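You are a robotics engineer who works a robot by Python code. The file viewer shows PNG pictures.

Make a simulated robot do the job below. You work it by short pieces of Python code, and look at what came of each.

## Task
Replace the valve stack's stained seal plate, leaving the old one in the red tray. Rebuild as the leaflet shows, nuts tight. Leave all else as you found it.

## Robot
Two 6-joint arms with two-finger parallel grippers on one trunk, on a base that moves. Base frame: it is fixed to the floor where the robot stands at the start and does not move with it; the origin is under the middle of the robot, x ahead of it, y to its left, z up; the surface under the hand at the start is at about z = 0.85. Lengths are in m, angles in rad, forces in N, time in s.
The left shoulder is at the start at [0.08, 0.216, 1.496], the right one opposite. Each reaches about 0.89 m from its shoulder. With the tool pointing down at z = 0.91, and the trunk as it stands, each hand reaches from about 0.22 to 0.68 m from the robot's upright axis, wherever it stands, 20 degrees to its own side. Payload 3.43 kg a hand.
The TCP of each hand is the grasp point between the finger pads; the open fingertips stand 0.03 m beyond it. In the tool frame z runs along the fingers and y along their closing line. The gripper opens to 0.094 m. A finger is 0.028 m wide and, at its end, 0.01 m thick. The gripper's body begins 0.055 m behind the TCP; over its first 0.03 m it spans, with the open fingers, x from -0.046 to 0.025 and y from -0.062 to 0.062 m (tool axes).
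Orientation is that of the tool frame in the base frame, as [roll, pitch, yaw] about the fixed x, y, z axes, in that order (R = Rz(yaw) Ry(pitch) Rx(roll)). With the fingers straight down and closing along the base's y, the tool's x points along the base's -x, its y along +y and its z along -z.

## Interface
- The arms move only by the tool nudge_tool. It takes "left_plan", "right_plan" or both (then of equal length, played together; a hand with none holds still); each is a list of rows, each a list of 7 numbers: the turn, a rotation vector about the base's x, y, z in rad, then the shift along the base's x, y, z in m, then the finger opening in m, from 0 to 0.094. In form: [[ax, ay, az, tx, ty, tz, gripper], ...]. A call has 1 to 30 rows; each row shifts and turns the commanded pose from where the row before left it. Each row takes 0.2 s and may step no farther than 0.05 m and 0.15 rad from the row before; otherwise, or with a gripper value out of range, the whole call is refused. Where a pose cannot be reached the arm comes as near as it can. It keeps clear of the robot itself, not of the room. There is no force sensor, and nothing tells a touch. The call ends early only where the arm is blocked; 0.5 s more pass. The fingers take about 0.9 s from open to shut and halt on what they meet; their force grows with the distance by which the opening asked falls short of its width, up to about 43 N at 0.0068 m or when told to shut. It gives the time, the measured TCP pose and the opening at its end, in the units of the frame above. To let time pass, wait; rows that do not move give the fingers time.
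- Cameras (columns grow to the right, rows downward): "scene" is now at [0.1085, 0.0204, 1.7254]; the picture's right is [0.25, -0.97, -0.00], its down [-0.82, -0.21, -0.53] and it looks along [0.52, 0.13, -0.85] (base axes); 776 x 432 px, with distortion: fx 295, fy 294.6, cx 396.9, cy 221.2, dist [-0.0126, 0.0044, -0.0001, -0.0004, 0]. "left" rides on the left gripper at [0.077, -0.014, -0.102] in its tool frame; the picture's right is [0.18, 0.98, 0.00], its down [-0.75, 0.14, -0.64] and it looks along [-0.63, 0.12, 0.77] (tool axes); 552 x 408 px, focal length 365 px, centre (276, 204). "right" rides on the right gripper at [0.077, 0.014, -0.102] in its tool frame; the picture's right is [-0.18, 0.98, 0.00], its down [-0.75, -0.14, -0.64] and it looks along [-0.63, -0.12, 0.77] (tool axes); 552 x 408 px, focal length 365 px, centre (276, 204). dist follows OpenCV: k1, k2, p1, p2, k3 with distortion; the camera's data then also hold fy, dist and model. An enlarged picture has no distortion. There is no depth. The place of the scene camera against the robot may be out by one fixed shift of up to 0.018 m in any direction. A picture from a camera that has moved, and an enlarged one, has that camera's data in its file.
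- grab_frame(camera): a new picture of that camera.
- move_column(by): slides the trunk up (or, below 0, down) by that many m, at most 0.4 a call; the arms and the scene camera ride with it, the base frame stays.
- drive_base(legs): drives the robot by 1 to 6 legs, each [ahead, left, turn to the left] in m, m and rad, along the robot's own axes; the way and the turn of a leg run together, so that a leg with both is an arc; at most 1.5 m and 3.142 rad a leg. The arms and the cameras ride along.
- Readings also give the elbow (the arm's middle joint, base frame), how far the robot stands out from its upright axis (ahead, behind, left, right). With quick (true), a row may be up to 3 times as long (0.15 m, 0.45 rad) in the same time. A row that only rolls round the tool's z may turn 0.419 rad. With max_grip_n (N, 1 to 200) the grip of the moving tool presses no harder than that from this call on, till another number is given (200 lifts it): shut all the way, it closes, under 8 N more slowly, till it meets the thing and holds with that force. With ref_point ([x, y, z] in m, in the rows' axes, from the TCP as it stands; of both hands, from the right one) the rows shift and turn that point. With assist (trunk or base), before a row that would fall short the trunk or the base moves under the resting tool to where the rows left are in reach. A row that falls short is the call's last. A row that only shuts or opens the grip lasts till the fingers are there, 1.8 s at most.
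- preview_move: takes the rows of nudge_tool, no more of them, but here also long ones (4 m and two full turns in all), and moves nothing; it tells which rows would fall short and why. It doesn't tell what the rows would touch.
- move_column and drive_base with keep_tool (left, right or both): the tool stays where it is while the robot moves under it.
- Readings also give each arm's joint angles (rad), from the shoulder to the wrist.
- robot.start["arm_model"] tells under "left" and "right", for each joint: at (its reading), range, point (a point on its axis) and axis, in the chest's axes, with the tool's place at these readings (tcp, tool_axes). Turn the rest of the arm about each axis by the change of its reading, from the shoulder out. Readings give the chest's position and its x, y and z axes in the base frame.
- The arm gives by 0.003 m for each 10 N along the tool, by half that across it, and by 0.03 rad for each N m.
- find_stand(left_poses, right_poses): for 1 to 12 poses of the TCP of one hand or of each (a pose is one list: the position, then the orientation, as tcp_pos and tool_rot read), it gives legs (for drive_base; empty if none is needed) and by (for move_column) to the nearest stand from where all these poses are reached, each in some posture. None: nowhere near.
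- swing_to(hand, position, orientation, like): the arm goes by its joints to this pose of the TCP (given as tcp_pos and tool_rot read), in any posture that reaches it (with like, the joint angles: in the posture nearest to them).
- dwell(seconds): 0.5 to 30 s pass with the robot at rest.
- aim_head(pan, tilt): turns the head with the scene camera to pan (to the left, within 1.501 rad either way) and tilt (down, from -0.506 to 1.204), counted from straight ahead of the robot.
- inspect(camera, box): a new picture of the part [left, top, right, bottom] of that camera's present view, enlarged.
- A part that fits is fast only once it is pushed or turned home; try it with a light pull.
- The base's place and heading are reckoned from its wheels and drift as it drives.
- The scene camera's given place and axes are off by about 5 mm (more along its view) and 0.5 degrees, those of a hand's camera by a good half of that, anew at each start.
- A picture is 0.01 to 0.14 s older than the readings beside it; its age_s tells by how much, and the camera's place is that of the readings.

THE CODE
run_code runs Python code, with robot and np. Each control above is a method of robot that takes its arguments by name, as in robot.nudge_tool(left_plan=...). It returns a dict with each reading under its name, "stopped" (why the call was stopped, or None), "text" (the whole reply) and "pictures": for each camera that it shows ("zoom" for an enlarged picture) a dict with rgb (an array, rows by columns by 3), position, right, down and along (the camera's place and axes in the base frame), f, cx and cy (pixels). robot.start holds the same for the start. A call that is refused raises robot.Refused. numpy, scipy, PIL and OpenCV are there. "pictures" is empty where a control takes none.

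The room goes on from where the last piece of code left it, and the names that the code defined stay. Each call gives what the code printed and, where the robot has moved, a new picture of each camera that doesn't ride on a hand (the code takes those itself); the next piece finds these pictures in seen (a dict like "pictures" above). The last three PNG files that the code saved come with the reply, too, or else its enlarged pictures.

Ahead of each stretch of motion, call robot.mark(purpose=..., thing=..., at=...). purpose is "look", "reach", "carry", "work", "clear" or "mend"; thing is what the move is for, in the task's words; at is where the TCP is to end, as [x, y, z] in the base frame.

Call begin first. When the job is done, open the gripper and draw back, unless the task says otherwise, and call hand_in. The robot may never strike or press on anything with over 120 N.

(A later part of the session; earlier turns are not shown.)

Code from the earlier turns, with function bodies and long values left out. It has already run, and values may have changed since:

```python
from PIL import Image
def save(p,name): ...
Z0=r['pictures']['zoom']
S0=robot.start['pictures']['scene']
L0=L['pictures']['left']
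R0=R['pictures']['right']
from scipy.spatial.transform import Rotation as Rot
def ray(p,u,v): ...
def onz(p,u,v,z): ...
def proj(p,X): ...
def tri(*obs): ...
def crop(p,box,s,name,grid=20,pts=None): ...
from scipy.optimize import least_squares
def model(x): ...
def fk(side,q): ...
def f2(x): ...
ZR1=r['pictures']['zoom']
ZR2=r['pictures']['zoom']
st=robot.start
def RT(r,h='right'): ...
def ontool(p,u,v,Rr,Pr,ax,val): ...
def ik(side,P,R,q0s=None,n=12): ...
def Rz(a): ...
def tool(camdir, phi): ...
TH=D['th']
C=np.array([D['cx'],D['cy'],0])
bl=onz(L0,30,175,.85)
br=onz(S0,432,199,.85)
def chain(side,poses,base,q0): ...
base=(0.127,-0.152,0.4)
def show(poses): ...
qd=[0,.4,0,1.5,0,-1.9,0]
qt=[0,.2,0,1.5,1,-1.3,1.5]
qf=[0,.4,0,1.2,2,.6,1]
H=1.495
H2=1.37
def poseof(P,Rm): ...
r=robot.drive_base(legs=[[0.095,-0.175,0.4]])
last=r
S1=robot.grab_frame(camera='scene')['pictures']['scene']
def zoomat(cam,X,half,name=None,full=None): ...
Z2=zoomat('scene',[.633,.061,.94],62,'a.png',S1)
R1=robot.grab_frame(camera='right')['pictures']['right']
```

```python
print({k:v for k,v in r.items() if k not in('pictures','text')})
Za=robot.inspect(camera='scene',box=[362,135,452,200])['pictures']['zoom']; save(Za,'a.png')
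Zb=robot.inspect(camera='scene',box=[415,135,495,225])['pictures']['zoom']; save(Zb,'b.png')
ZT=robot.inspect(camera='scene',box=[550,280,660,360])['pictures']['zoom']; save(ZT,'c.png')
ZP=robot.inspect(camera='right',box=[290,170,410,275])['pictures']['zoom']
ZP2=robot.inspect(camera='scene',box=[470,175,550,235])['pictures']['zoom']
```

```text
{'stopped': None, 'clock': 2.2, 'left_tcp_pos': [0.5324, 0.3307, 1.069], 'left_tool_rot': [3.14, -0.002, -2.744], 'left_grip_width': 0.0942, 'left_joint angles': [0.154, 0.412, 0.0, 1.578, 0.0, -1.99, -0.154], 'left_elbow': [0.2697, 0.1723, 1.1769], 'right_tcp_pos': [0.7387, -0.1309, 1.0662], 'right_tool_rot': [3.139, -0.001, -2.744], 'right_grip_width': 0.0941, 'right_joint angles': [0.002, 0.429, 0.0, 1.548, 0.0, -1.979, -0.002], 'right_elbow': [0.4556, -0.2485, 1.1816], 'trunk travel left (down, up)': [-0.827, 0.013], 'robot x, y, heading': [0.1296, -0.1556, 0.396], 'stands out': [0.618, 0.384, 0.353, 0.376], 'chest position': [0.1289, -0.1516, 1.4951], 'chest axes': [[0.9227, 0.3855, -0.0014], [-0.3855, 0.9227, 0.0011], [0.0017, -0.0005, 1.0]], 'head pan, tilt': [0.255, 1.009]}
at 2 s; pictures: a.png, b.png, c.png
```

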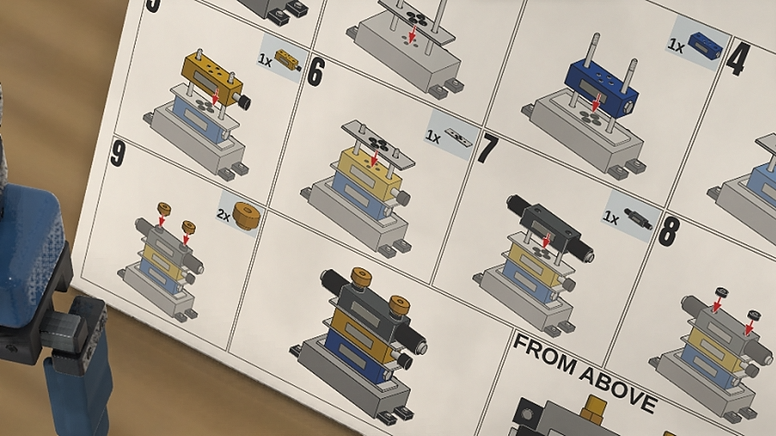

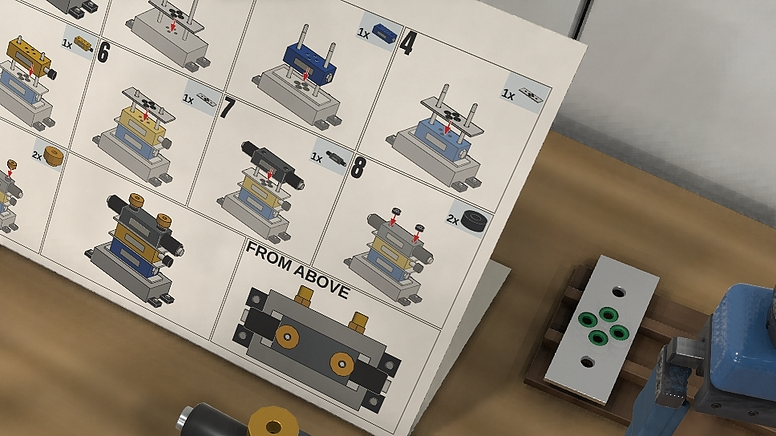

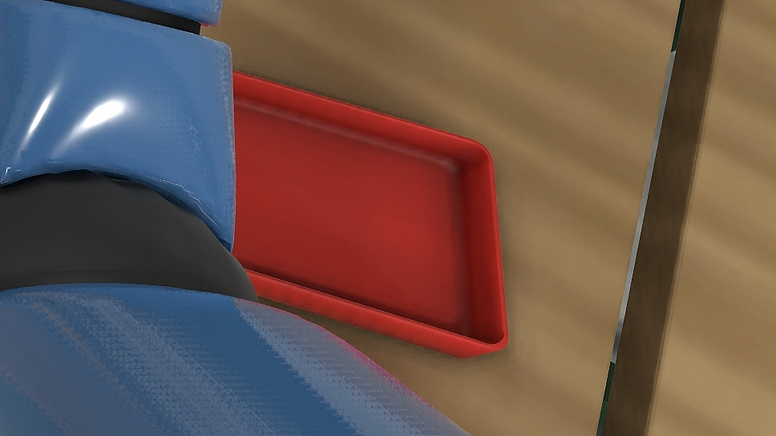

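```python
save(ZP,'a.png'); save(ZP2,'b.png'); crop(Z2,(160,50,600,436),2,'c.png')
print({k:v for k,v in R1.items() if k!='rgb'}); print({k:v for k,v in S1.items() if k!='rgb'})
```

```text
{'position': array([ 0.6632, -0.1489,  1.1685]), 'right': array([-0.2087,  0.978 ,  0.0015]), 'down': array([0.7516, 0.1594, 0.6402]), 'along': array([ 0.6257,  0.1348, -0.7683]), 'f': 365.4, 'cx': 276.0, 'cy': 204.0, 'age_s': 0.023}
{'position': array([ 0.2216, -0.0917,  1.7253]), 'right': array([ 0.6059, -0.7955, -0.0014]), 'down': array([-0.6741, -0.5125, -0.5319]), 'along': array([ 0.4225,  0.3233, -0.8468]), 'f': 295.0, 'cx': 396.9, 'cy': 221.2, 'fy': 294.6, 'dist': array([-0.0126,  0.0044, -0.0001, -0.0004,  0.    ]), 'model': 'radial', 'age_s': 0.032}
at 2 s; pictures: a.png, b.png, c.png
```

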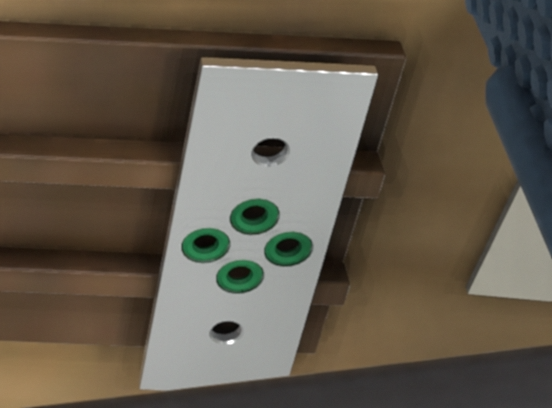

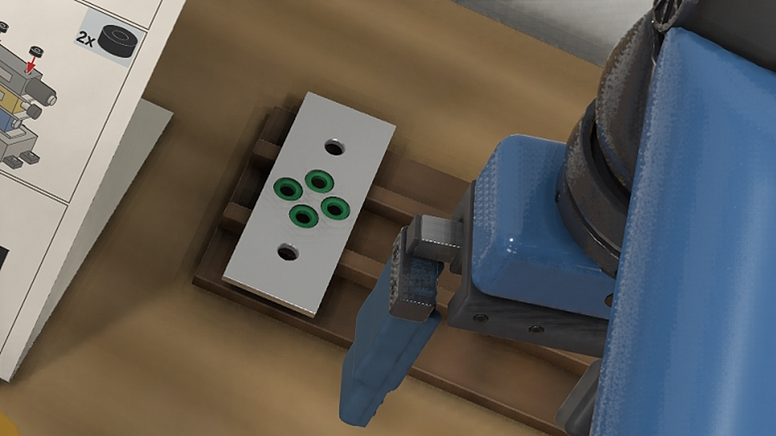

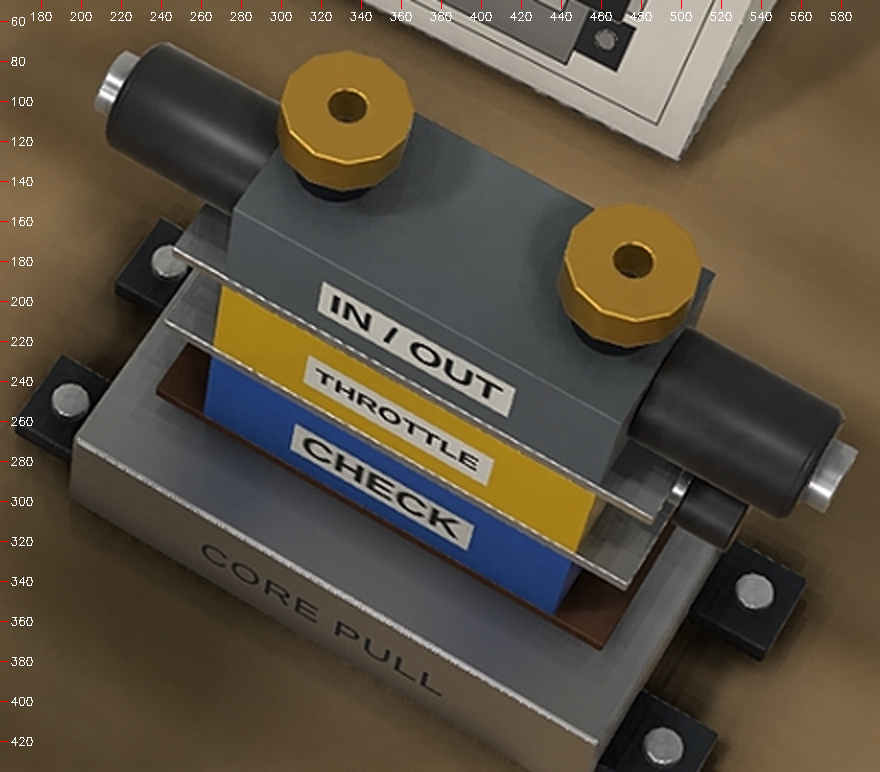

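```python
CAMP=np.array([0.077,0.014,-0.102])
_r=np.array([-0.18,0.98,0]);
# camera axes in the tool frame from the first readings
def camR(p): return np.column_stack([p['right'],p['down'],p['along']])
A0=RT(st)[0].T@camR(R0); A1=RT(r)[0].T@camR(R1); print(A0.T,A1.T,sep='\n')
CAMR=Rot.from_matrix((A0+A1)/2).as_matrix()
def tcp_cam(p):
    Rm=Rot.from_matrix(camR(p)).as_matrix()@CAMR.T; return np.array(p['position'])-Rm@CAMP,Rm
def tcp_fk(r):
    p,Rm=fk('right',r['right_joint angles']); Rb=Rot.from_matrix(np.array(r['chest axes']).T).as_matrix()
    return np.array(r['chest position'])+Rb@p,Rb@Rm
for rr,p in ((st,R0),(r,R1)): print(rr['right_tcp_pos'],tcp_cam(p)[0],tcp_fk(rr)[0])
print('nuts',onz(Z2,333.5,102,1.0182),onz(Z2,476.5,179.5,1.0182))
print('bolts',onz(Z2,195,249.5,.859),onz(Z2,537.5,345,.859),onz(Z2,491.5,422,.859))
print('plate holes',tri((ZP,270,151),(ZP2,288,253)),tri((ZP,226,331),(ZP2,334,148)))
print('nut tri',tri((Z2,333.5,102),(Z0,317.5,64.5)),tri((Z2,476.5,179.5),(Z0,494,91)))
Pc=np.array([0.7387,-0.1309,1.0675]); Rc=RT(r)[0]; Gc=0.094
def smooth(n,a=True,b=True):
    t=np.arange(1,n+1)/n
    if a and b: return t*t*(3-2*t)*.7+.3*t
    if a: return t*t*.6+.4*t
    if b: return 1-((1-t)**2*.6+.4*(1-t))
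    return t
def seg(P0,R0_,G0,P1,R1_,G1,n,a=True,b=True,rv=None,via=None):
    if rv is None: rv=Rot.from_matrix(R1_@R0_.T).as_rotvec()
    out=[]
    for s in smooth(n,a,b):
        P=P0+(P1-P0)*s if via is None else (1-s)**2*P0+2*s*(1-s)*np.asarray(via)+s*s*P1
        out.append((P,Rot.from_rotvec(np.asarray(rv)*s).as_matrix()@R0_,G0+(G1-G0)*s))
    return out
def torows(path):
    P,Rm=Pc,Rc; rows=[]
    for P1,R1_,g in path:
        rows.append([float(x) for x in list(Rot.from_matrix(R1_@Rm.T).as_rotvec())+list(P1-P)+[min(max(g,0),.094)]]); P,Rm=P1,R1_
    return rows
LOG=[]
def play(path,pic=True,**kw):
    global Pc,Rc,Gc,last,CAM
    rows=torows(path)
    last=robot.nudge_tool(right_plan=rows,**kw)
    Pc,Rc,Gc=path[-1]
    return report()
def report():
    global CAM
    CAM=robot.grab_frame(camera='right')['pictures']['right']
    Rm,Pm=RT(last); pc,rc=tcp_cam(CAM)
    print('t',last['clock'],'stop',last['stopped'],'cmd',Pc,'read-cmd',(Pm-Pc)*1e3,'cam-cmd',((pc-Pc)*1e3).round(1),'fk-cmd',((tcp_fk(last)[0]-Pc)*1e3).round(1))
    print('   rot read',(Rot.from_matrix(Rm@Rc.T).as_rotvec()*1e3).round(1),'cam',(Rot.from_matrix(rc@Rc.T).as_rotvec()*1e3).round(1),'grip',last['right_grip_width'],'q',last['right_joint angles'],'chest z',last['chest position'][2])
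    LOG.append((Pc.copy(),Rc.copy(),{k:v for k,v in last.items() if k!='pictures'},CAM))
    return CAM
def pre(path):
    rows=torows(path); a=np.array(rows); print('max step',np.linalg.norm(a[:,3:6],axis=1).max().round(3),np.linalg.norm(a[:,:3],axis=1).max().round(3),len(rows))
    print(robot.preview_move(right_plan=rows)['text'])
path=seg(Pc,Rc,Gc,np.array([.655,-.005,1.072]),tool(np.radians(120),0),.075,13)
pre(path)
```

```text
[[-0.1829  0.9831 -0.0021]
 [-0.7543 -0.1417 -0.6411]
 [-0.6305 -0.1158  0.7675]]
[[-0.1863  0.9825  0.0009]
 [-0.7541 -0.1424 -0.6413]
 [-0.6299 -0.12    0.7674]]
[0.5714, -0.2165, 1.0697] [ 0.5708 -0.2159  1.068 ] [ 0.5707 -0.2168  1.0684]
[0.7387, -0.1309, 1.0662] [ 0.7395 -0.1321  1.0664] [ 0.7377 -0.1315  1.0667]
nuts [0.6284 0.0971 1.0182] [0.6331 0.0247 1.0182]
bolts [0.5997 0.1469 0.859 ] [ 0.6614 -0.0246  0.859 ] [ 0.6112 -0.0276  0.859 ]
plate holes (array([ 0.9063, -0.0137,  0.8583]), [0.0003, 0.0003]) (array([ 0.9794, -0.0027,  0.8593]), [0.0008, 0.0008])
nut tri (array([0.6257, 0.096 , 1.0235]), [0.0003, 0.0003]) (array([0.6298, 0.024 , 1.0245]), [0.0005, 0.0005])
max step 0.016 0.15 13
every row is in reach
at 2 s; pictures: scene
```

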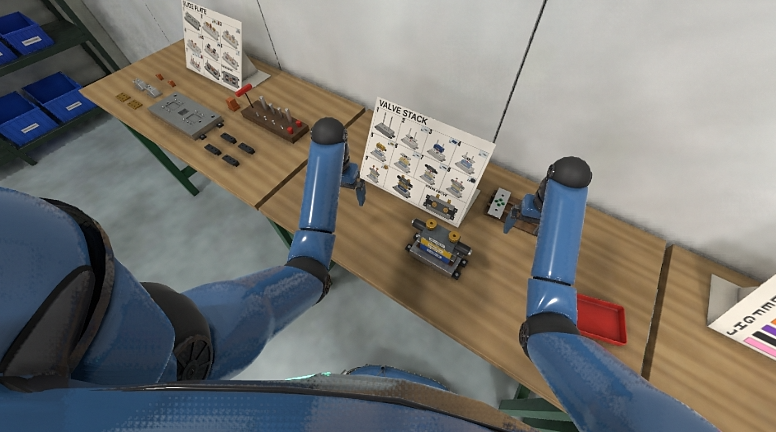

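```python
robot.mark(purpose='reach',thing='right nut',at=[0.632,0.025,1.038])
path=seg(Pc,Rc,Gc,np.array([.650,-.002,1.072]),tool(np.radians(120),0),.075,14)
R2=play(path); save(R2,'a.png')
R2z=zoomat('right',[.632,.025,1.018],110,'b.png',R2)
```

```text
t 5.5 stop None cmd [ 0.65  -0.002  1.072] read-cmd [-2.7  0.5  0.6] cam-cmd [-1.   1.   0.7] fk-cmd [-1.5  0.7  1.7]
   rot read [-7.6  3.2 -0.4] cam [-11.   3.  -2.] grip 0.0748 q [-0.323, 0.419, 0.0, 1.583, -0.005, -2.009, 1.766] chest z 1.4954
at 5 s; pictures: scene, a.png, b.png
```

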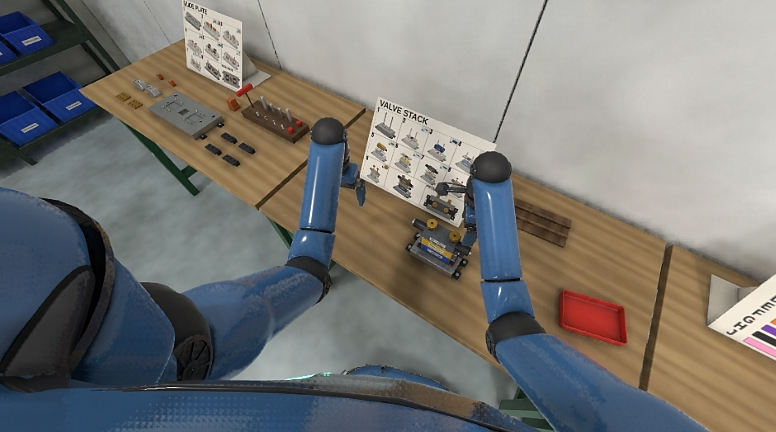

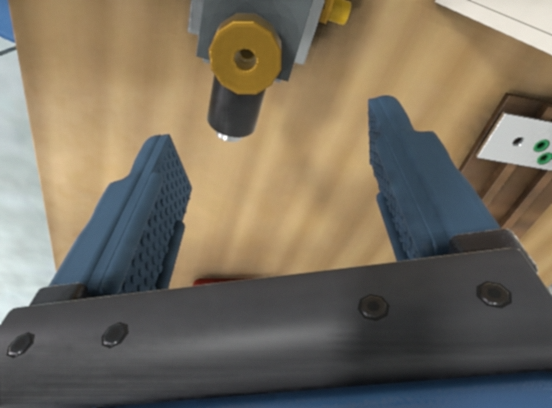

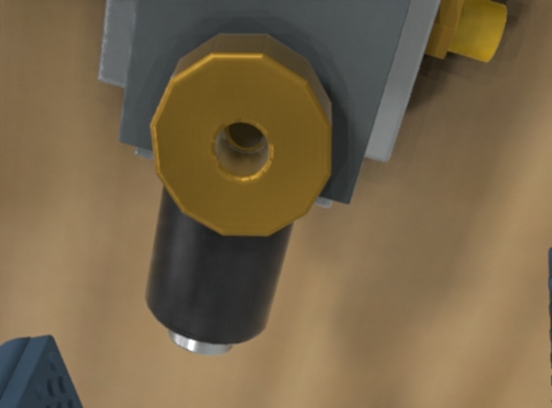

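```python
S2=seen['scene']
print('nut',tri((R2z,242,150),(Z2,476.5,179.5)))
for z in (1.01,1.015,1.02): 
    a,b=onz(R2z,151,128,z),onz(R2z,331,176,z); print(z,onz(R2z,242,150,z),np.linalg.norm(a-b))
a,b=onz(Z2,441.5,178,1.018),onz(Z2,510.5,184,1.018); print('size scene',np.linalg.norm(a-b))
ZP3=zoomat('right',[.92,-.012,.86],60,'a.png',R2)
ZT=robot.inspect(camera='scene',box=[545,280,645,355])['pictures']['zoom']; save(ZT,'b.png')
Z4=zoomat('scene',[.633,.03,1.02],66,'c.png',S2)
for uv,s in [((168,134),-1),((191,187),-1),((368,99),1),((370,163),1)]: print(ontool(R2,*uv,*tcp_cam(R2)[::-1],1,s*.0374))
```

```text
nut (array([0.6272, 0.0228, 1.0286]), [0.0002, 0.0002])
1.01 [0.628  0.0161 1.01  ] 0.03243452254808097
1.015 [0.6278 0.0179 1.015 ] 0.03144566515332244
1.02 [0.6277 0.0196 1.02  ] 0.030456807758563915
size scene 0.03018890346031584
[ 0.0189 -0.0374  0.0181]
[-0.0065 -0.0374  0.0186]
[0.0138 0.0374 0.0287]
[-0.015   0.0374  0.0282]
at 5 s; pictures: a.png, b.png, c.png
```

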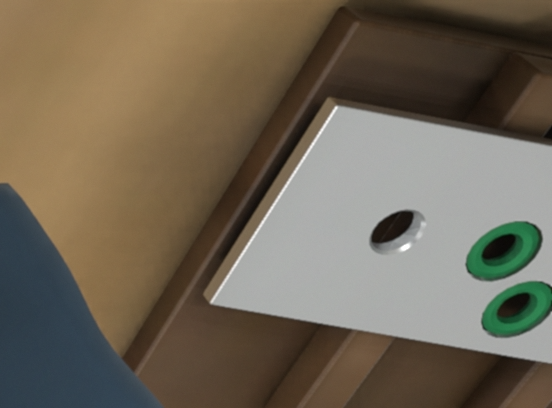

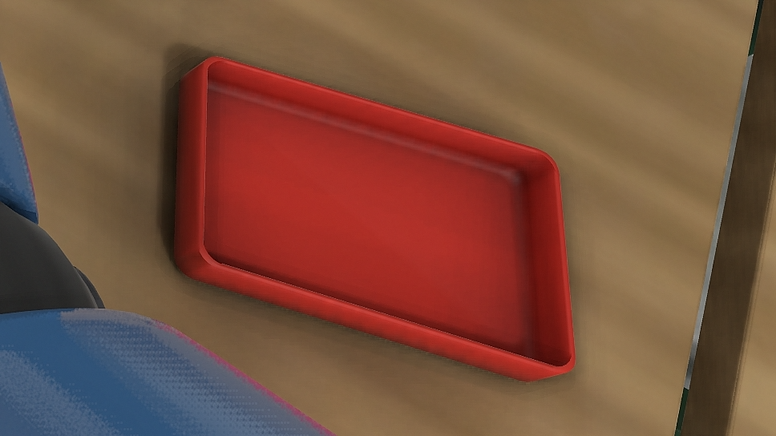

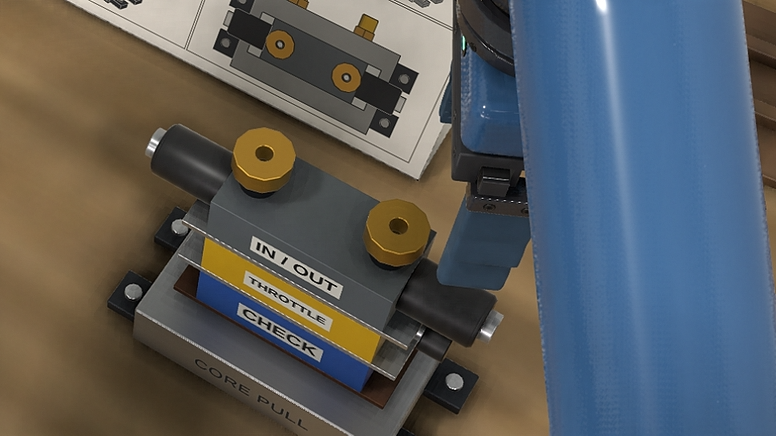

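```python
F2a=robot.inspect(camera='right',box=[110,120,230,209])['pictures']['zoom']; 
F2b=robot.inspect(camera='right',box=[330,85,450,174])['pictures']['zoom']; 
crop(F2a,(130,20,450,380),3,'a.png'); crop(F2b,(120,20,440,400),3,'b.png')
crop(ZR1,(240,20,380,230),4,'t1.png',10); crop(ZR2,(220,30,360,240),4,'t2.png',10)
Image.fromarray(np.hstack([np.array(Image.open('t2.png')),np.array(Image.open('t1.png'))])).save('c.png')
import os; os.remove('t1.png'); os.remove('t2.png')
```

```text
at 5 s; pictures: a.png, b.png, c.png
```

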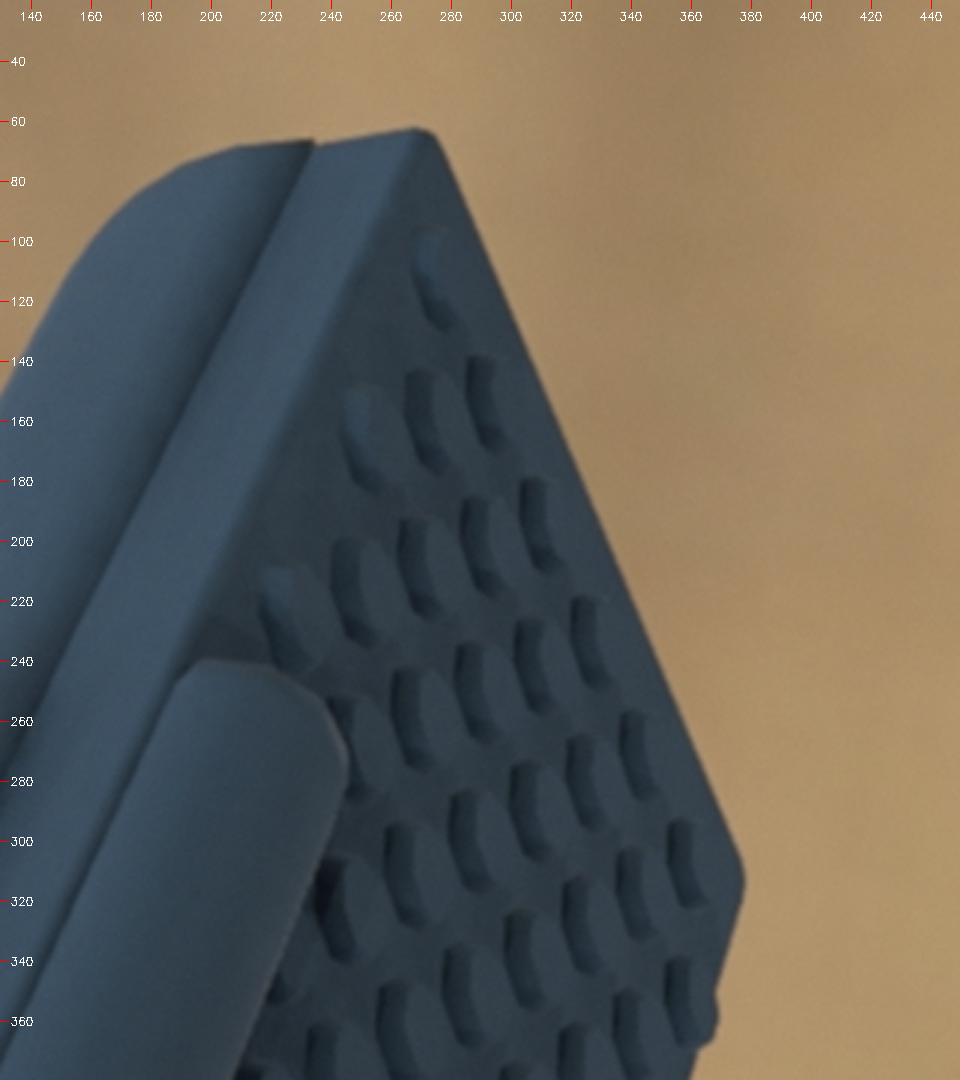

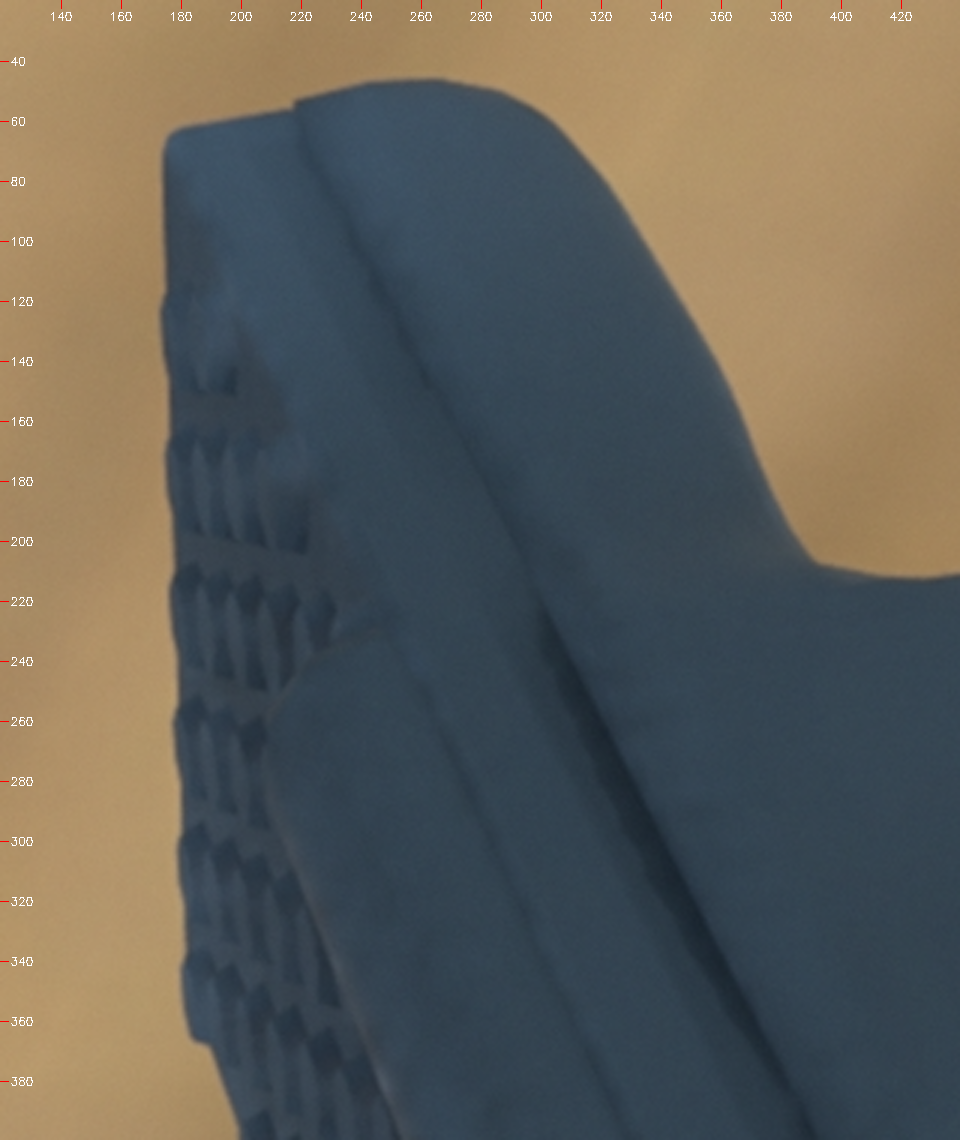

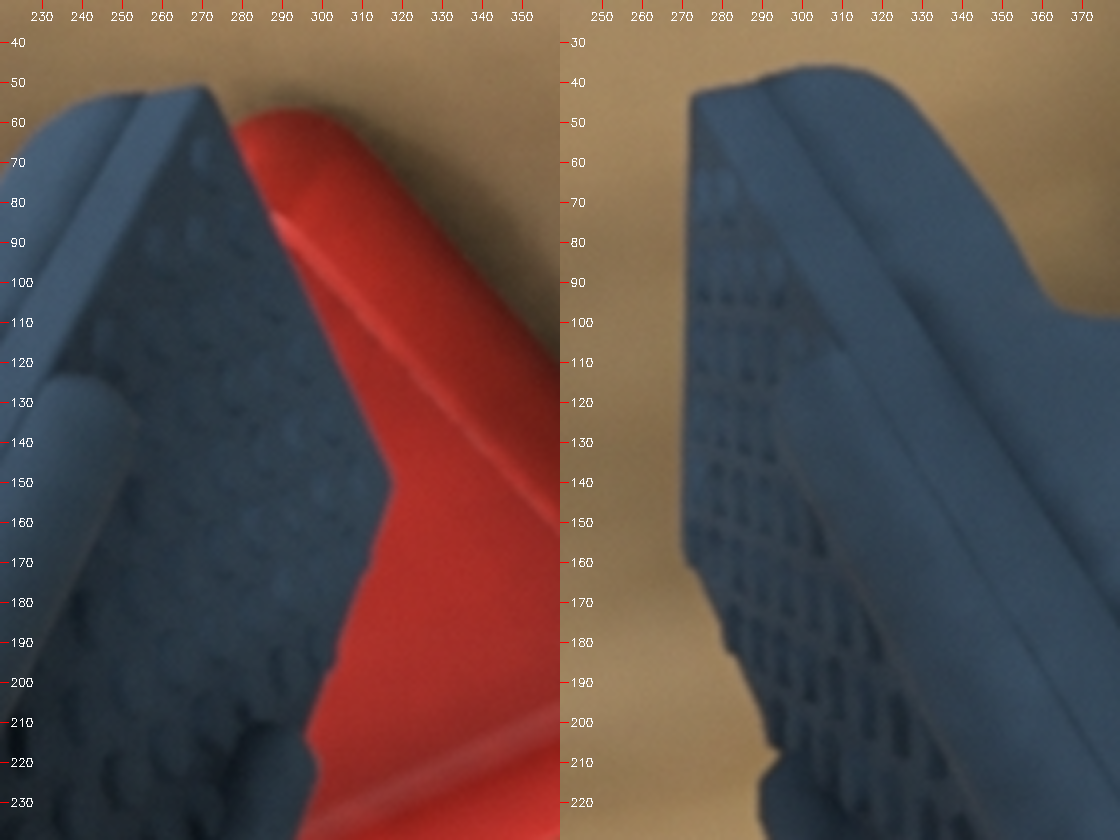

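```python
def nrm(p,u,v): return np.array([(u-p['cx'])/p['f'],(v-p['cy'])/p['f']])
FOBS=[(nrm(F2a,272,61),1,-1,.0748),(nrm(F2a,378,313),-1,-1,.0748),(nrm(F2b,174,63),1,1,.0748),(nrm(F2b,182,355),-1,1,.0748),
      (nrm(ZR2,270.5,50),1,-1,.0941),(nrm(ZR2,318,150),-1,-1,.0941),(nrm(ZR1,272,43),1,1,.0941),(nrm(ZR1,270,162),-1,1,.0941)]
def camT(x): return CAMP+x[:3], Rot.from_rotvec(x[3:6]).as_matrix()@CAMR
def pn(cp,cR,X):
    d=cR.T@(X-cp); return d[:2]/d[2]
def fres(x):
    cp,cR=camT(x); out=[]
    for n,sx,sy,w in FOBS:
        out+=list((pn(cp,cR,np.array([sx*x[8],sy*(w/2+x[6]),x[7]]))-n)*365/.5)
    return np.array(out+list(x[:3]/.002)+list(x[3:6]/.005)+[x[6]/.003,(x[7]-.03)/.001,(x[8]-.0137)/.0005])
s=least_squares(fres,np.array([0,0,0,0,0,0,0,.03,.014])); print(s.x*1e3, s.fun.round(1)); XC=s.x.copy()
print(np.sqrt(np.diag(np.linalg.inv(s.jac.T@s.jac)))*1e3)
def fix(p,pose=None):
    P,Rm=tcp_cam(p) if pose is None else pose; cp,cR=camT(XC); q=dict(p); Rw=Rm@cR
    q['position']=P+Rm@cp; q['right'],q['down'],q['along']=Rw[:,0],Rw[:,1],Rw[:,2]; return q
for z in (1.01,1.015,1.02): 
    a,b=onz(fix(R2z),151,128,z),onz(fix(R2z),331,176,z); print(z,onz(fix(R2z),242,150,z),np.linalg.norm(a-b))
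print('plate hole',tri((fix(ZP),270,151),(fix(ZP3),398,232)),tri((fix(ZP),255,215),(fix(ZP3),504,250)))
print('plate corners',tri((fix(ZP),202,65),(fix(ZP3),212,303)),tri((fix(ZP),377,73),(fix(ZP3),337,106)))
```

```text
[-0.3131  2.3649  1.9661  5.2599  1.2505 -4.0966  1.651  29.5085 14.3009] [-0.6 -1.3 -0.1  1.2  0.3  1.1 -0.2  0.7  0.3 -1.   0.5  1.9  0.4  1.3 -0.5 -3.9 -0.2  1.2  1.   1.1  0.3 -0.8  0.6 -0.5  1.2]
[0.9385 0.6964 1.3915 3.7525 4.4716 2.3326 0.4371 0.9333 0.1609]
1.01 [0.6295 0.0174 1.01  ] 0.032057421809667634
1.015 [0.6294 0.0192 1.015 ] 0.03106810200858278
1.02 [0.6292 0.021  1.02  ] 0.03007878220749793
plate hole (array([ 0.895 , -0.018 ,  0.8701]), [0.0008, 0.0008]) (array([ 0.9187, -0.0141,  0.87  ]), [0.0007, 0.0007])
plate corners (array([ 0.8711, -0.0452,  0.8697]), [0.0009, 0.0009]) (array([0.8633, 0.0003, 0.8701]), [0.0009, 0.0009])
at 5 s; pictures: none, as the robot has not moved
```

```python
V=np.array([onz(fix(R2z),u,v,1.02) for u,v in [(151,128),(172,82),(215,56),(262,56),(305,82),(330,128),(331,176),(306,218),(262,237),(221,234),(180,213),(157,175)]])
c=V.mean(0); az=np.arctan2(V[:,1]-c[1],V[:,0]-c[0]); va=np.degrees(np.angle(np.exp(12j*az).mean())/12)
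print(c,np.linalg.norm(V-c,axis=1).mean(),'vertex az',va,'flat az',(va+15)%30)
camaz=(va+15)%30+30
while camaz<55.5: camaz+=30
print(camaz)
NR=np.array([.6292,.021,1.0385])
path=seg(Pc,Rc,Gc,NR,tool(np.radians(camaz),0),.05,11,via=[.6292,.021,1.072]); pre(path)
```

```text
[0.6292 0.0206 1.02  ] 0.014970224959536137 vertex az 3.4503916160005983 flat az 18.450391616000598
78.4503916160006
max step 0.006 0.089 11
every row is in reach
at 5 s; pictures: scene
```

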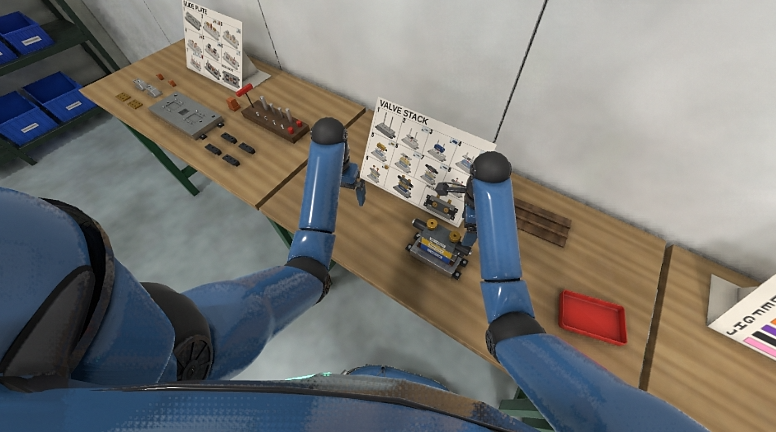

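```python
path=seg(Pc,Rc,Gc,NR,tool(np.radians(camaz),0),.05,8,via=[.6292,.021,1.072])
R3=play(path); save(R3,'a.png')
R3z=zoomat('right',[.6292,.021,1.02],100,'b.png',R3)
Z5=zoomat('scene',[.633,.03,1.02],66,'c.png')
```

```text
t 8.1 stop None cmd [0.6292 0.021  1.0385] read-cmd [-1.5  1.3  1.4] cam-cmd [-0.1  0.1  0.3] fk-cmd [-1.8  0.3  1.2]
   rot read [-4.8  1.6 -0.2] cam [-5.   1.5  0.7] grip 0.05 q [-0.386, 0.391, 0.0, 1.517, -0.002, -1.911, 2.552] chest z 1.4954
at 8 s; pictures: scene, a.png, b.png, c.png
```

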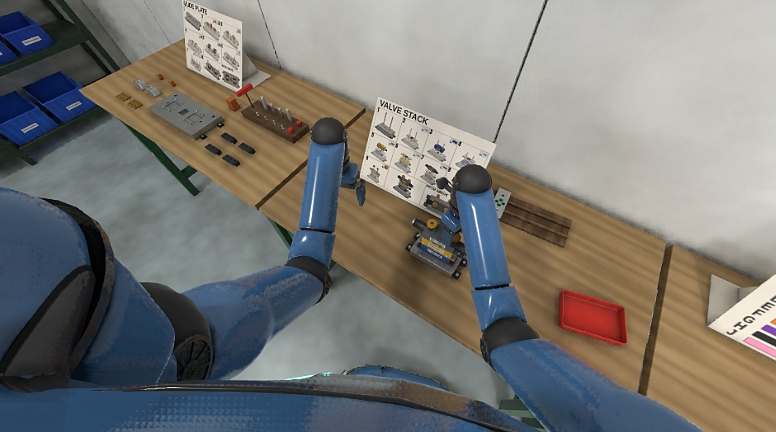

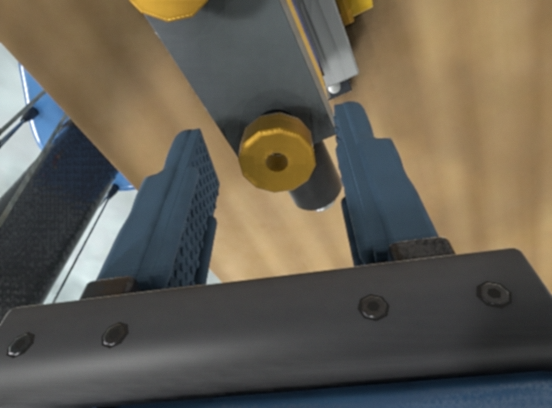

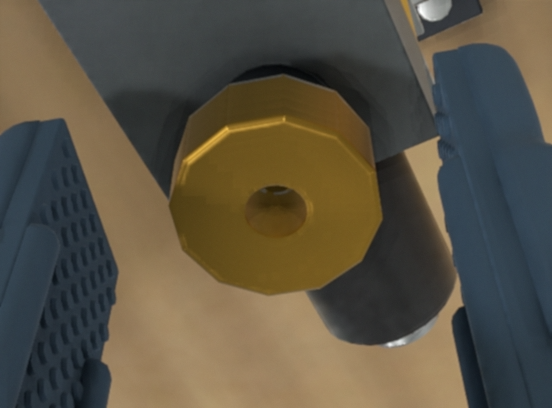

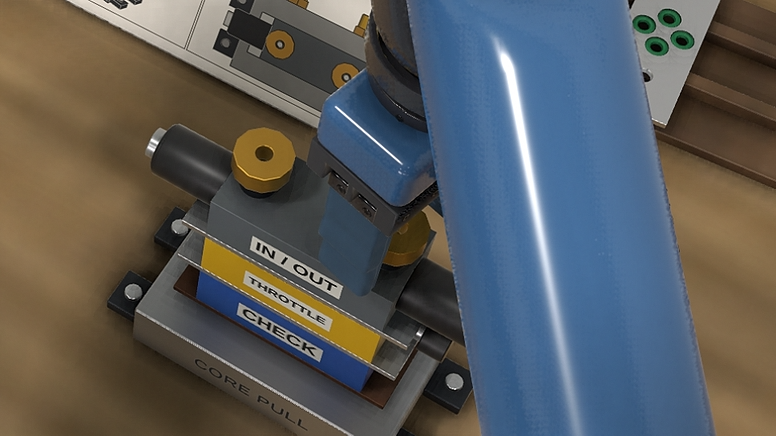

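```python
def toolcam(p):
    cp,cR=camT(XC); q=dict(p); q['position']=cp; q['right'],q['down'],q['along']=cR[:,0],cR[:,1],cR[:,2]; return q
def nutfit(p,pts,Rn=0.015):
    t=toolcam(p)
    def at(z):
        V=np.array([onz(t,u,v,z) for u,v in pts]); A=np.c_[2*V[:,:2],np.ones(len(V))]; s=np.linalg.lstsq(A,(V[:,:2]**2).sum(1),rcond=None)[0]
        return s[:2],np.sqrt(s[2]+s[:2]@s[:2]),V
    c,rr,V=at(.02); z=t['position'][2]+(.02-t['position'][2])*Rn/rr; c,rr,V=at(z)
    az=np.arctan2(V[:,1]-c[1],V[:,0]-c[0]); return np.array([*c,z]),np.degrees(np.angle(np.exp(12j*az).mean())/12)
n,a=nutfit(R3z,[(170,205),(186,157),(227,125),(284,120),(337,134),(372,168),(382,218),(363,261),(322,288),(270,294),(220,282),(184,250)]); print('nut in tool',n,a)
P,Rm=tcp_cam(R3z); print('world',P+Rm@n)
print(tri((fix(R3z),276,212),(fix(R2z),242,150)))
FOBS+= [(nrm(R3z,64,118),1,-1,.05),(nrm(R3z,118,270),-1,-1,.05),(nrm(R3z,433,54),1,1,.05)]
FOBS.pop(7)
s=least_squares(fres,XC); print(s.x*1e3, s.fun.round(1)); XC=s.x.copy()
n,a=nutfit(R3z,[(170,205),(186,157),(227,125),(284,120),(337,134),(372,168),(382,218),(363,261),(322,288),(270,294),(220,282),(184,250)]); print('nut in tool',n,a,P+Rm@n)
print(tri((fix(R3z),276,212),(fix(R2z),242,150)))
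```

```text
nut in tool [-0.0011  0.002   0.0199] 14.10181814087626
world [0.6307 0.0196 1.0189]
(array([0.6298, 0.0194, 1.0173]), [0.0008, 0.0008])
[-1.355   1.578   3.2546  0.7293  0.1492 -2.7717  1.0351 29.1863 13.8433] [ 0.5 -0.5  0.2 -0.1 -0.2  0.9 -0.5 -1.9  0.8  0.1  0.2  0.9  0.6  0.7 -1.1 -0.9 -0.4  1.3  0.  -0.4 -0.7  0.8  1.6  0.1  0.  -0.6  0.3 -0.8  0.3]
nut in tool [-0.0022  0.0016  0.0212] 14.26364001795341 [0.6302 0.0185 1.0177]
(array([0.63  , 0.0193, 1.0181]), [0.0005, 0.0005])
at 8 s; pictures: none, as the robot has not moved
```

```python
NR=np.array([.6306,.019,1.0385])
R3b=play([(NR,Rc,.036),(NR,Rc,0.)])
R3bz=zoomat('right',[.6302,.019,1.018],100,'a.png',R3b)
def roll(ang,step=.33,dz=0.):
    n=int(np.ceil(abs(ang)/step*1.36)); return seg(Pc,Rc,Gc,Pc+[0,0,dz],None,Gc,n,rv=np.array([0,0,ang]))
robot.mark(purpose='work',thing='unscrew right nut',at=list(NR))
R4=play(roll(np.radians(160))); save(R4,'b.png')
R4z=zoomat('right',[.6302,.019,1.018],100,'c.png',R4)
```

```text
t 9.7 stop None cmd [0.6306 0.019  1.0385] read-cmd [-2.1  0.2 -0.6] cam-cmd [-1.2  1.1  0.8] fk-cmd [-1.4  0.7  0.6]
   rot read [-4.8  1.6 -2.2] cam [-3.8  4.4 -0.8] grip 0.0277 q [-0.38, 0.391, 0.0, 1.515, 0.0, -1.909, 2.548] chest z 1.4954
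t 12.5 stop None cmd [0.6306 0.019  1.0385] read-cmd [-0.9  1.3 -0.2] cam-cmd [-1.2  0.5  0.4] fk-cmd [-1.1  1.1  0.9]
   rot read [ 1.2 -3.8  0.4] cam [ 1.3 -3.8 -1.9] grip 0.0269 q [-0.379, 0.387, 0.0, 1.522, 0.0, -1.906, -0.244] chest z 1.4955
at 12 s; pictures: scene, a.png, b.png, c.png
```

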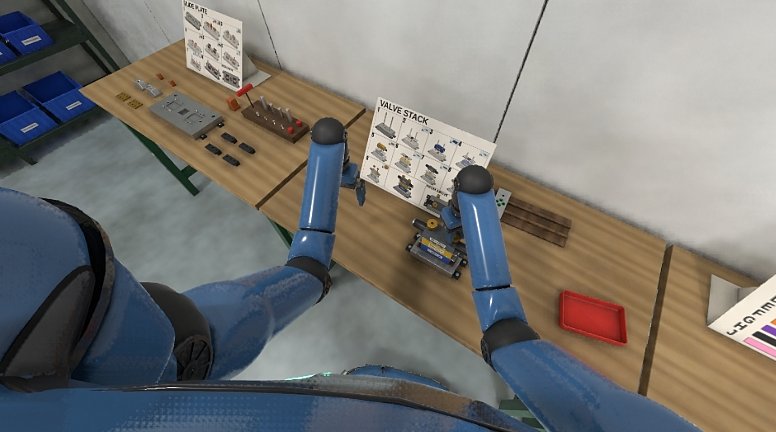

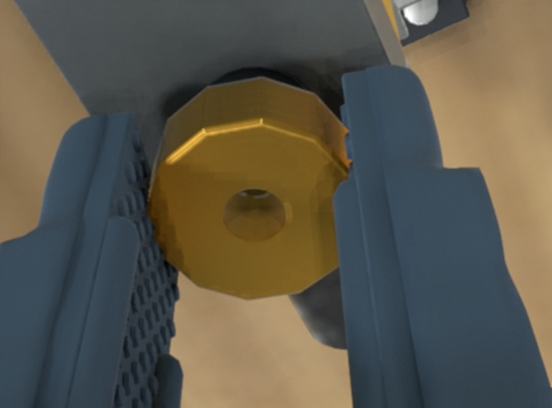

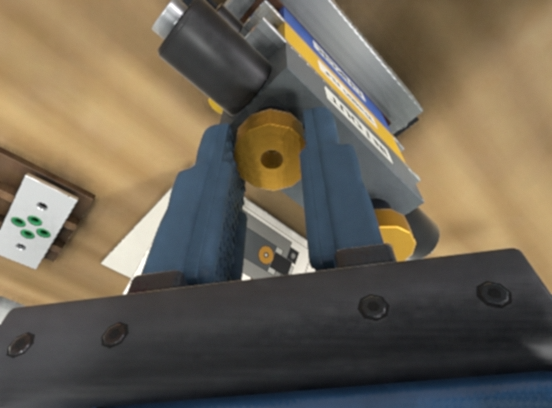

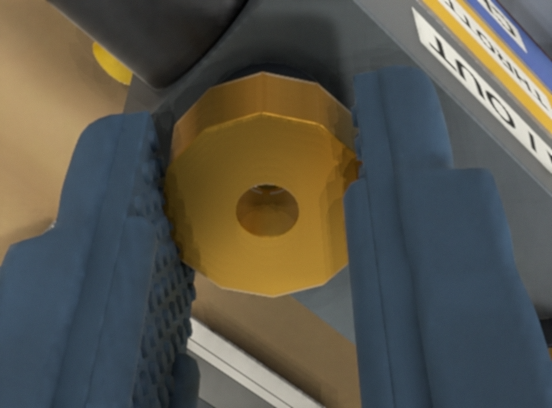

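```python
crop(R3bz,(130,50,390,320),3,'a.png'); crop(R4z,(140,50,400,320),3,'b.png')
Z6=zoomat('scene',[.633,.03,1.02],66,'c.png')
```

```text
at 12 s; pictures: a.png, b.png, c.png
```

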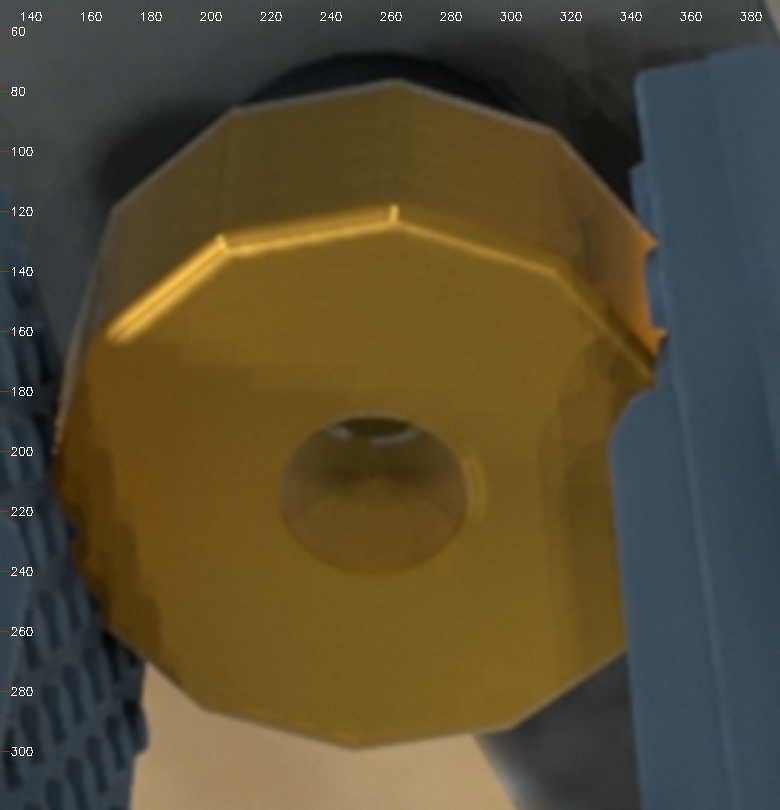

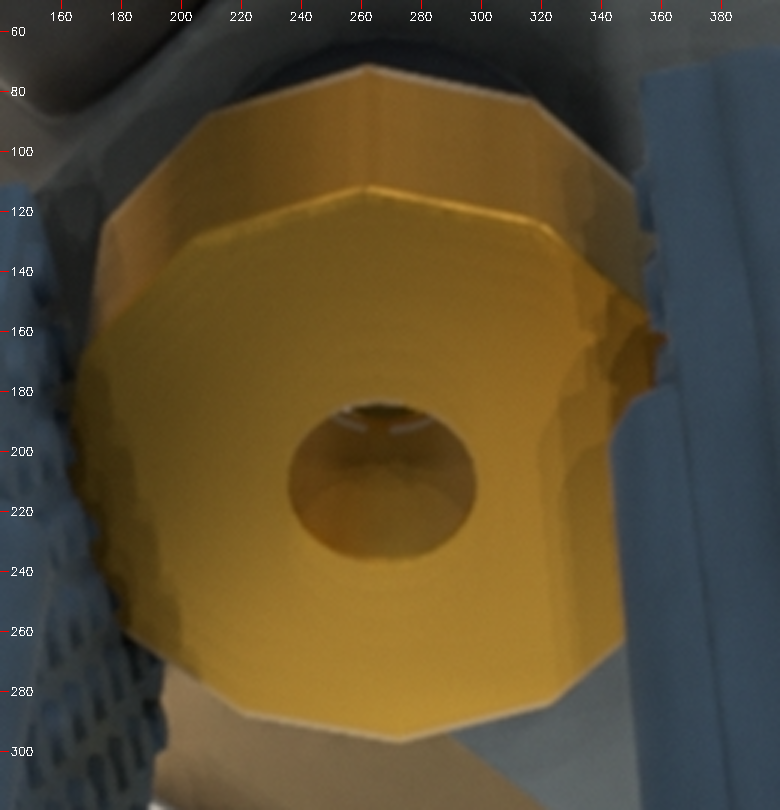

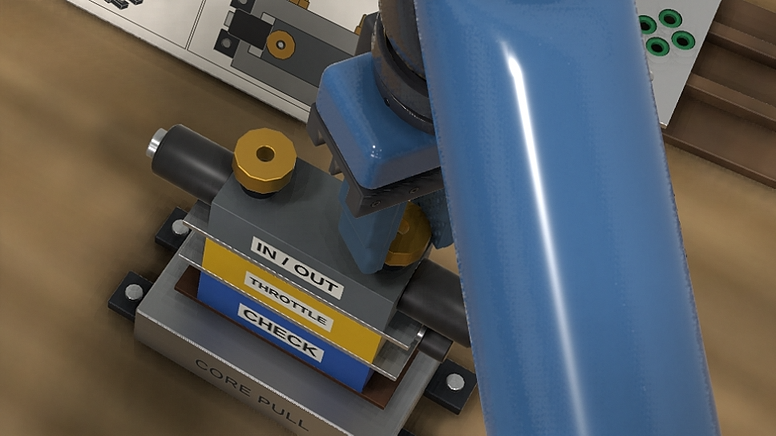

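```python
for p,pts in ((R3bz,[(148,207),(163,163),(203.5,128),(261,118),(316,136),(300,292),(249,299.5),(198,286),(163,256)]),(R4z,[(168,168),(204,128),(261,110),(320,121.5),(323,284.5),(273,297),(221,287),(180,258)])):
    n,a=nutfit(p,pts); P,Rm=tcp_cam(p); ca=np.degrees(np.arctan2(Rm[1,0],Rm[0,0]))
    print(n,a,'world',P+Rm@n,'vertex az',(ca-a)%30)
print(onz(toolcam(R3bz),254.5,214,.0205),onz(toolcam(R4z),267.5,210,.0205))
```

```text
[-0.0005  0.      0.0201] 14.303660372006709 world [0.6292 0.0195 1.0192] vertex az 4.101503418092847
[0.0017 0.0005 0.0179] 7.720645960711272 world [0.6281 0.0184 1.0209] vertex az 20.623162124443667
[-0.0005 -0.      0.0205] [ 0.0001 -0.      0.0205]
at 12 s; pictures: none, as the robot has not moved
```

```python
def roll(ang,dz0=0.,dz1=0.,step=.33,dxy=(0,0)):
    sg=np.sign(ang); mid=abs(ang)-.24; n=int(np.ceil(mid/step)); angs=[.12]+[mid/n]*n+[.12]
    out=[]; a=0; P=Pc.copy()
    for i,d in enumerate(angs):
        a+=d*sg
        if i==0: P=P+[dxy[0],dxy[1],dz0]
        if i==len(angs)-1: P=P+[0,0,dz1]
        out.append((P.copy(),Rz(a)@Rc,Gc))
    return out
R5=play(roll(np.radians(153),.0015,.0025)); save(R5,'a.png')
R5z=zoomat('right',[.6302,.019,1.021],100,'b.png',R5)
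Z7=zoomat('scene',[.633,.03,1.02],66,'c.png')
```

```text
t 14.8 stop None cmd [0.6306 0.019  1.0425] read-cmd [-1.9  0.4 -2.5] cam-cmd [-2.4  0.4 -3.1] fk-cmd [-1.9  0.2 -2.8]
   rot read [-1.6  3.7 -2.9] cam [-2.   4.6 -2.4] grip 0.0269 q [-0.379, 0.387, 0.0, 1.524, 0.0, -1.915, -2.913] chest z 1.4954
at 15 s; pictures: scene, a.png, b.png, c.png
```

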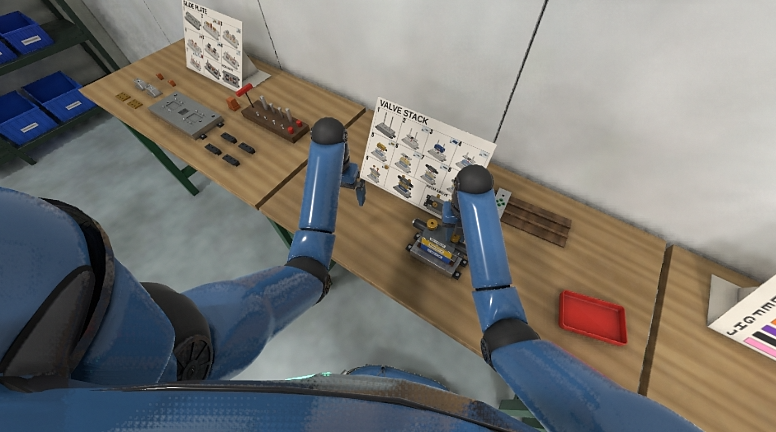

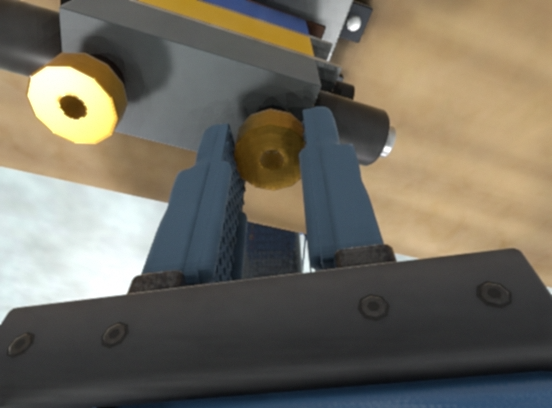

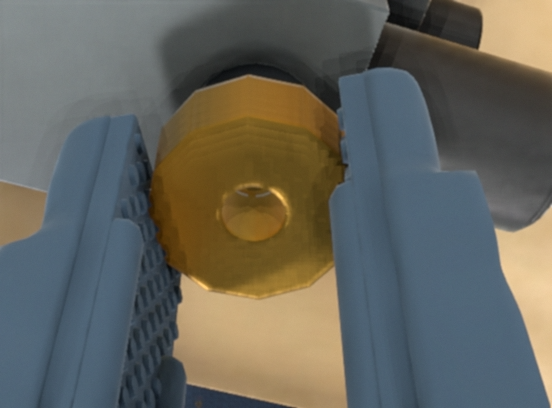

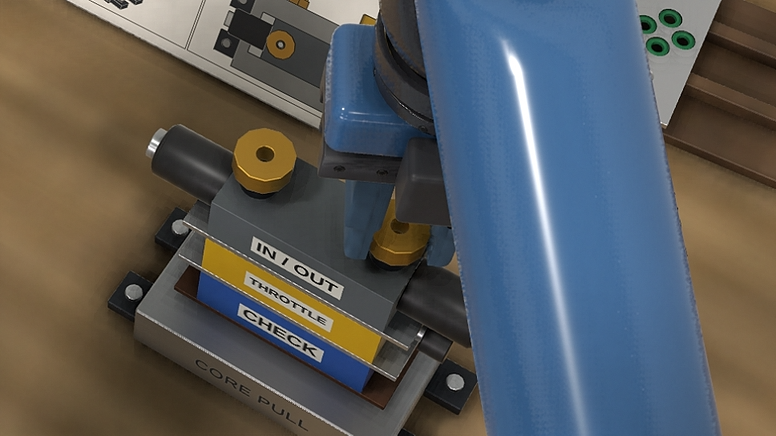

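```python
crop(R5z,(130,50,390,320),3,'a.png')
def side(ps,box,s,name,grid=20):
    ims=[]
    for p in ps:
        crop(p,box,s,'/tmp/t.png',grid); ims.append(np.array(Image.open('/tmp/t.png')))
    Image.fromarray(np.hstack(ims)).save(name)
side([Z4,Z6,Z7],(355,185,445,285),5,'b.png',10)
side([Z4,Z6,Z7],(215,115,305,215),5,'c.png',10)
```

```text
at 15 s; pictures: b.png, t.png, c.png
```

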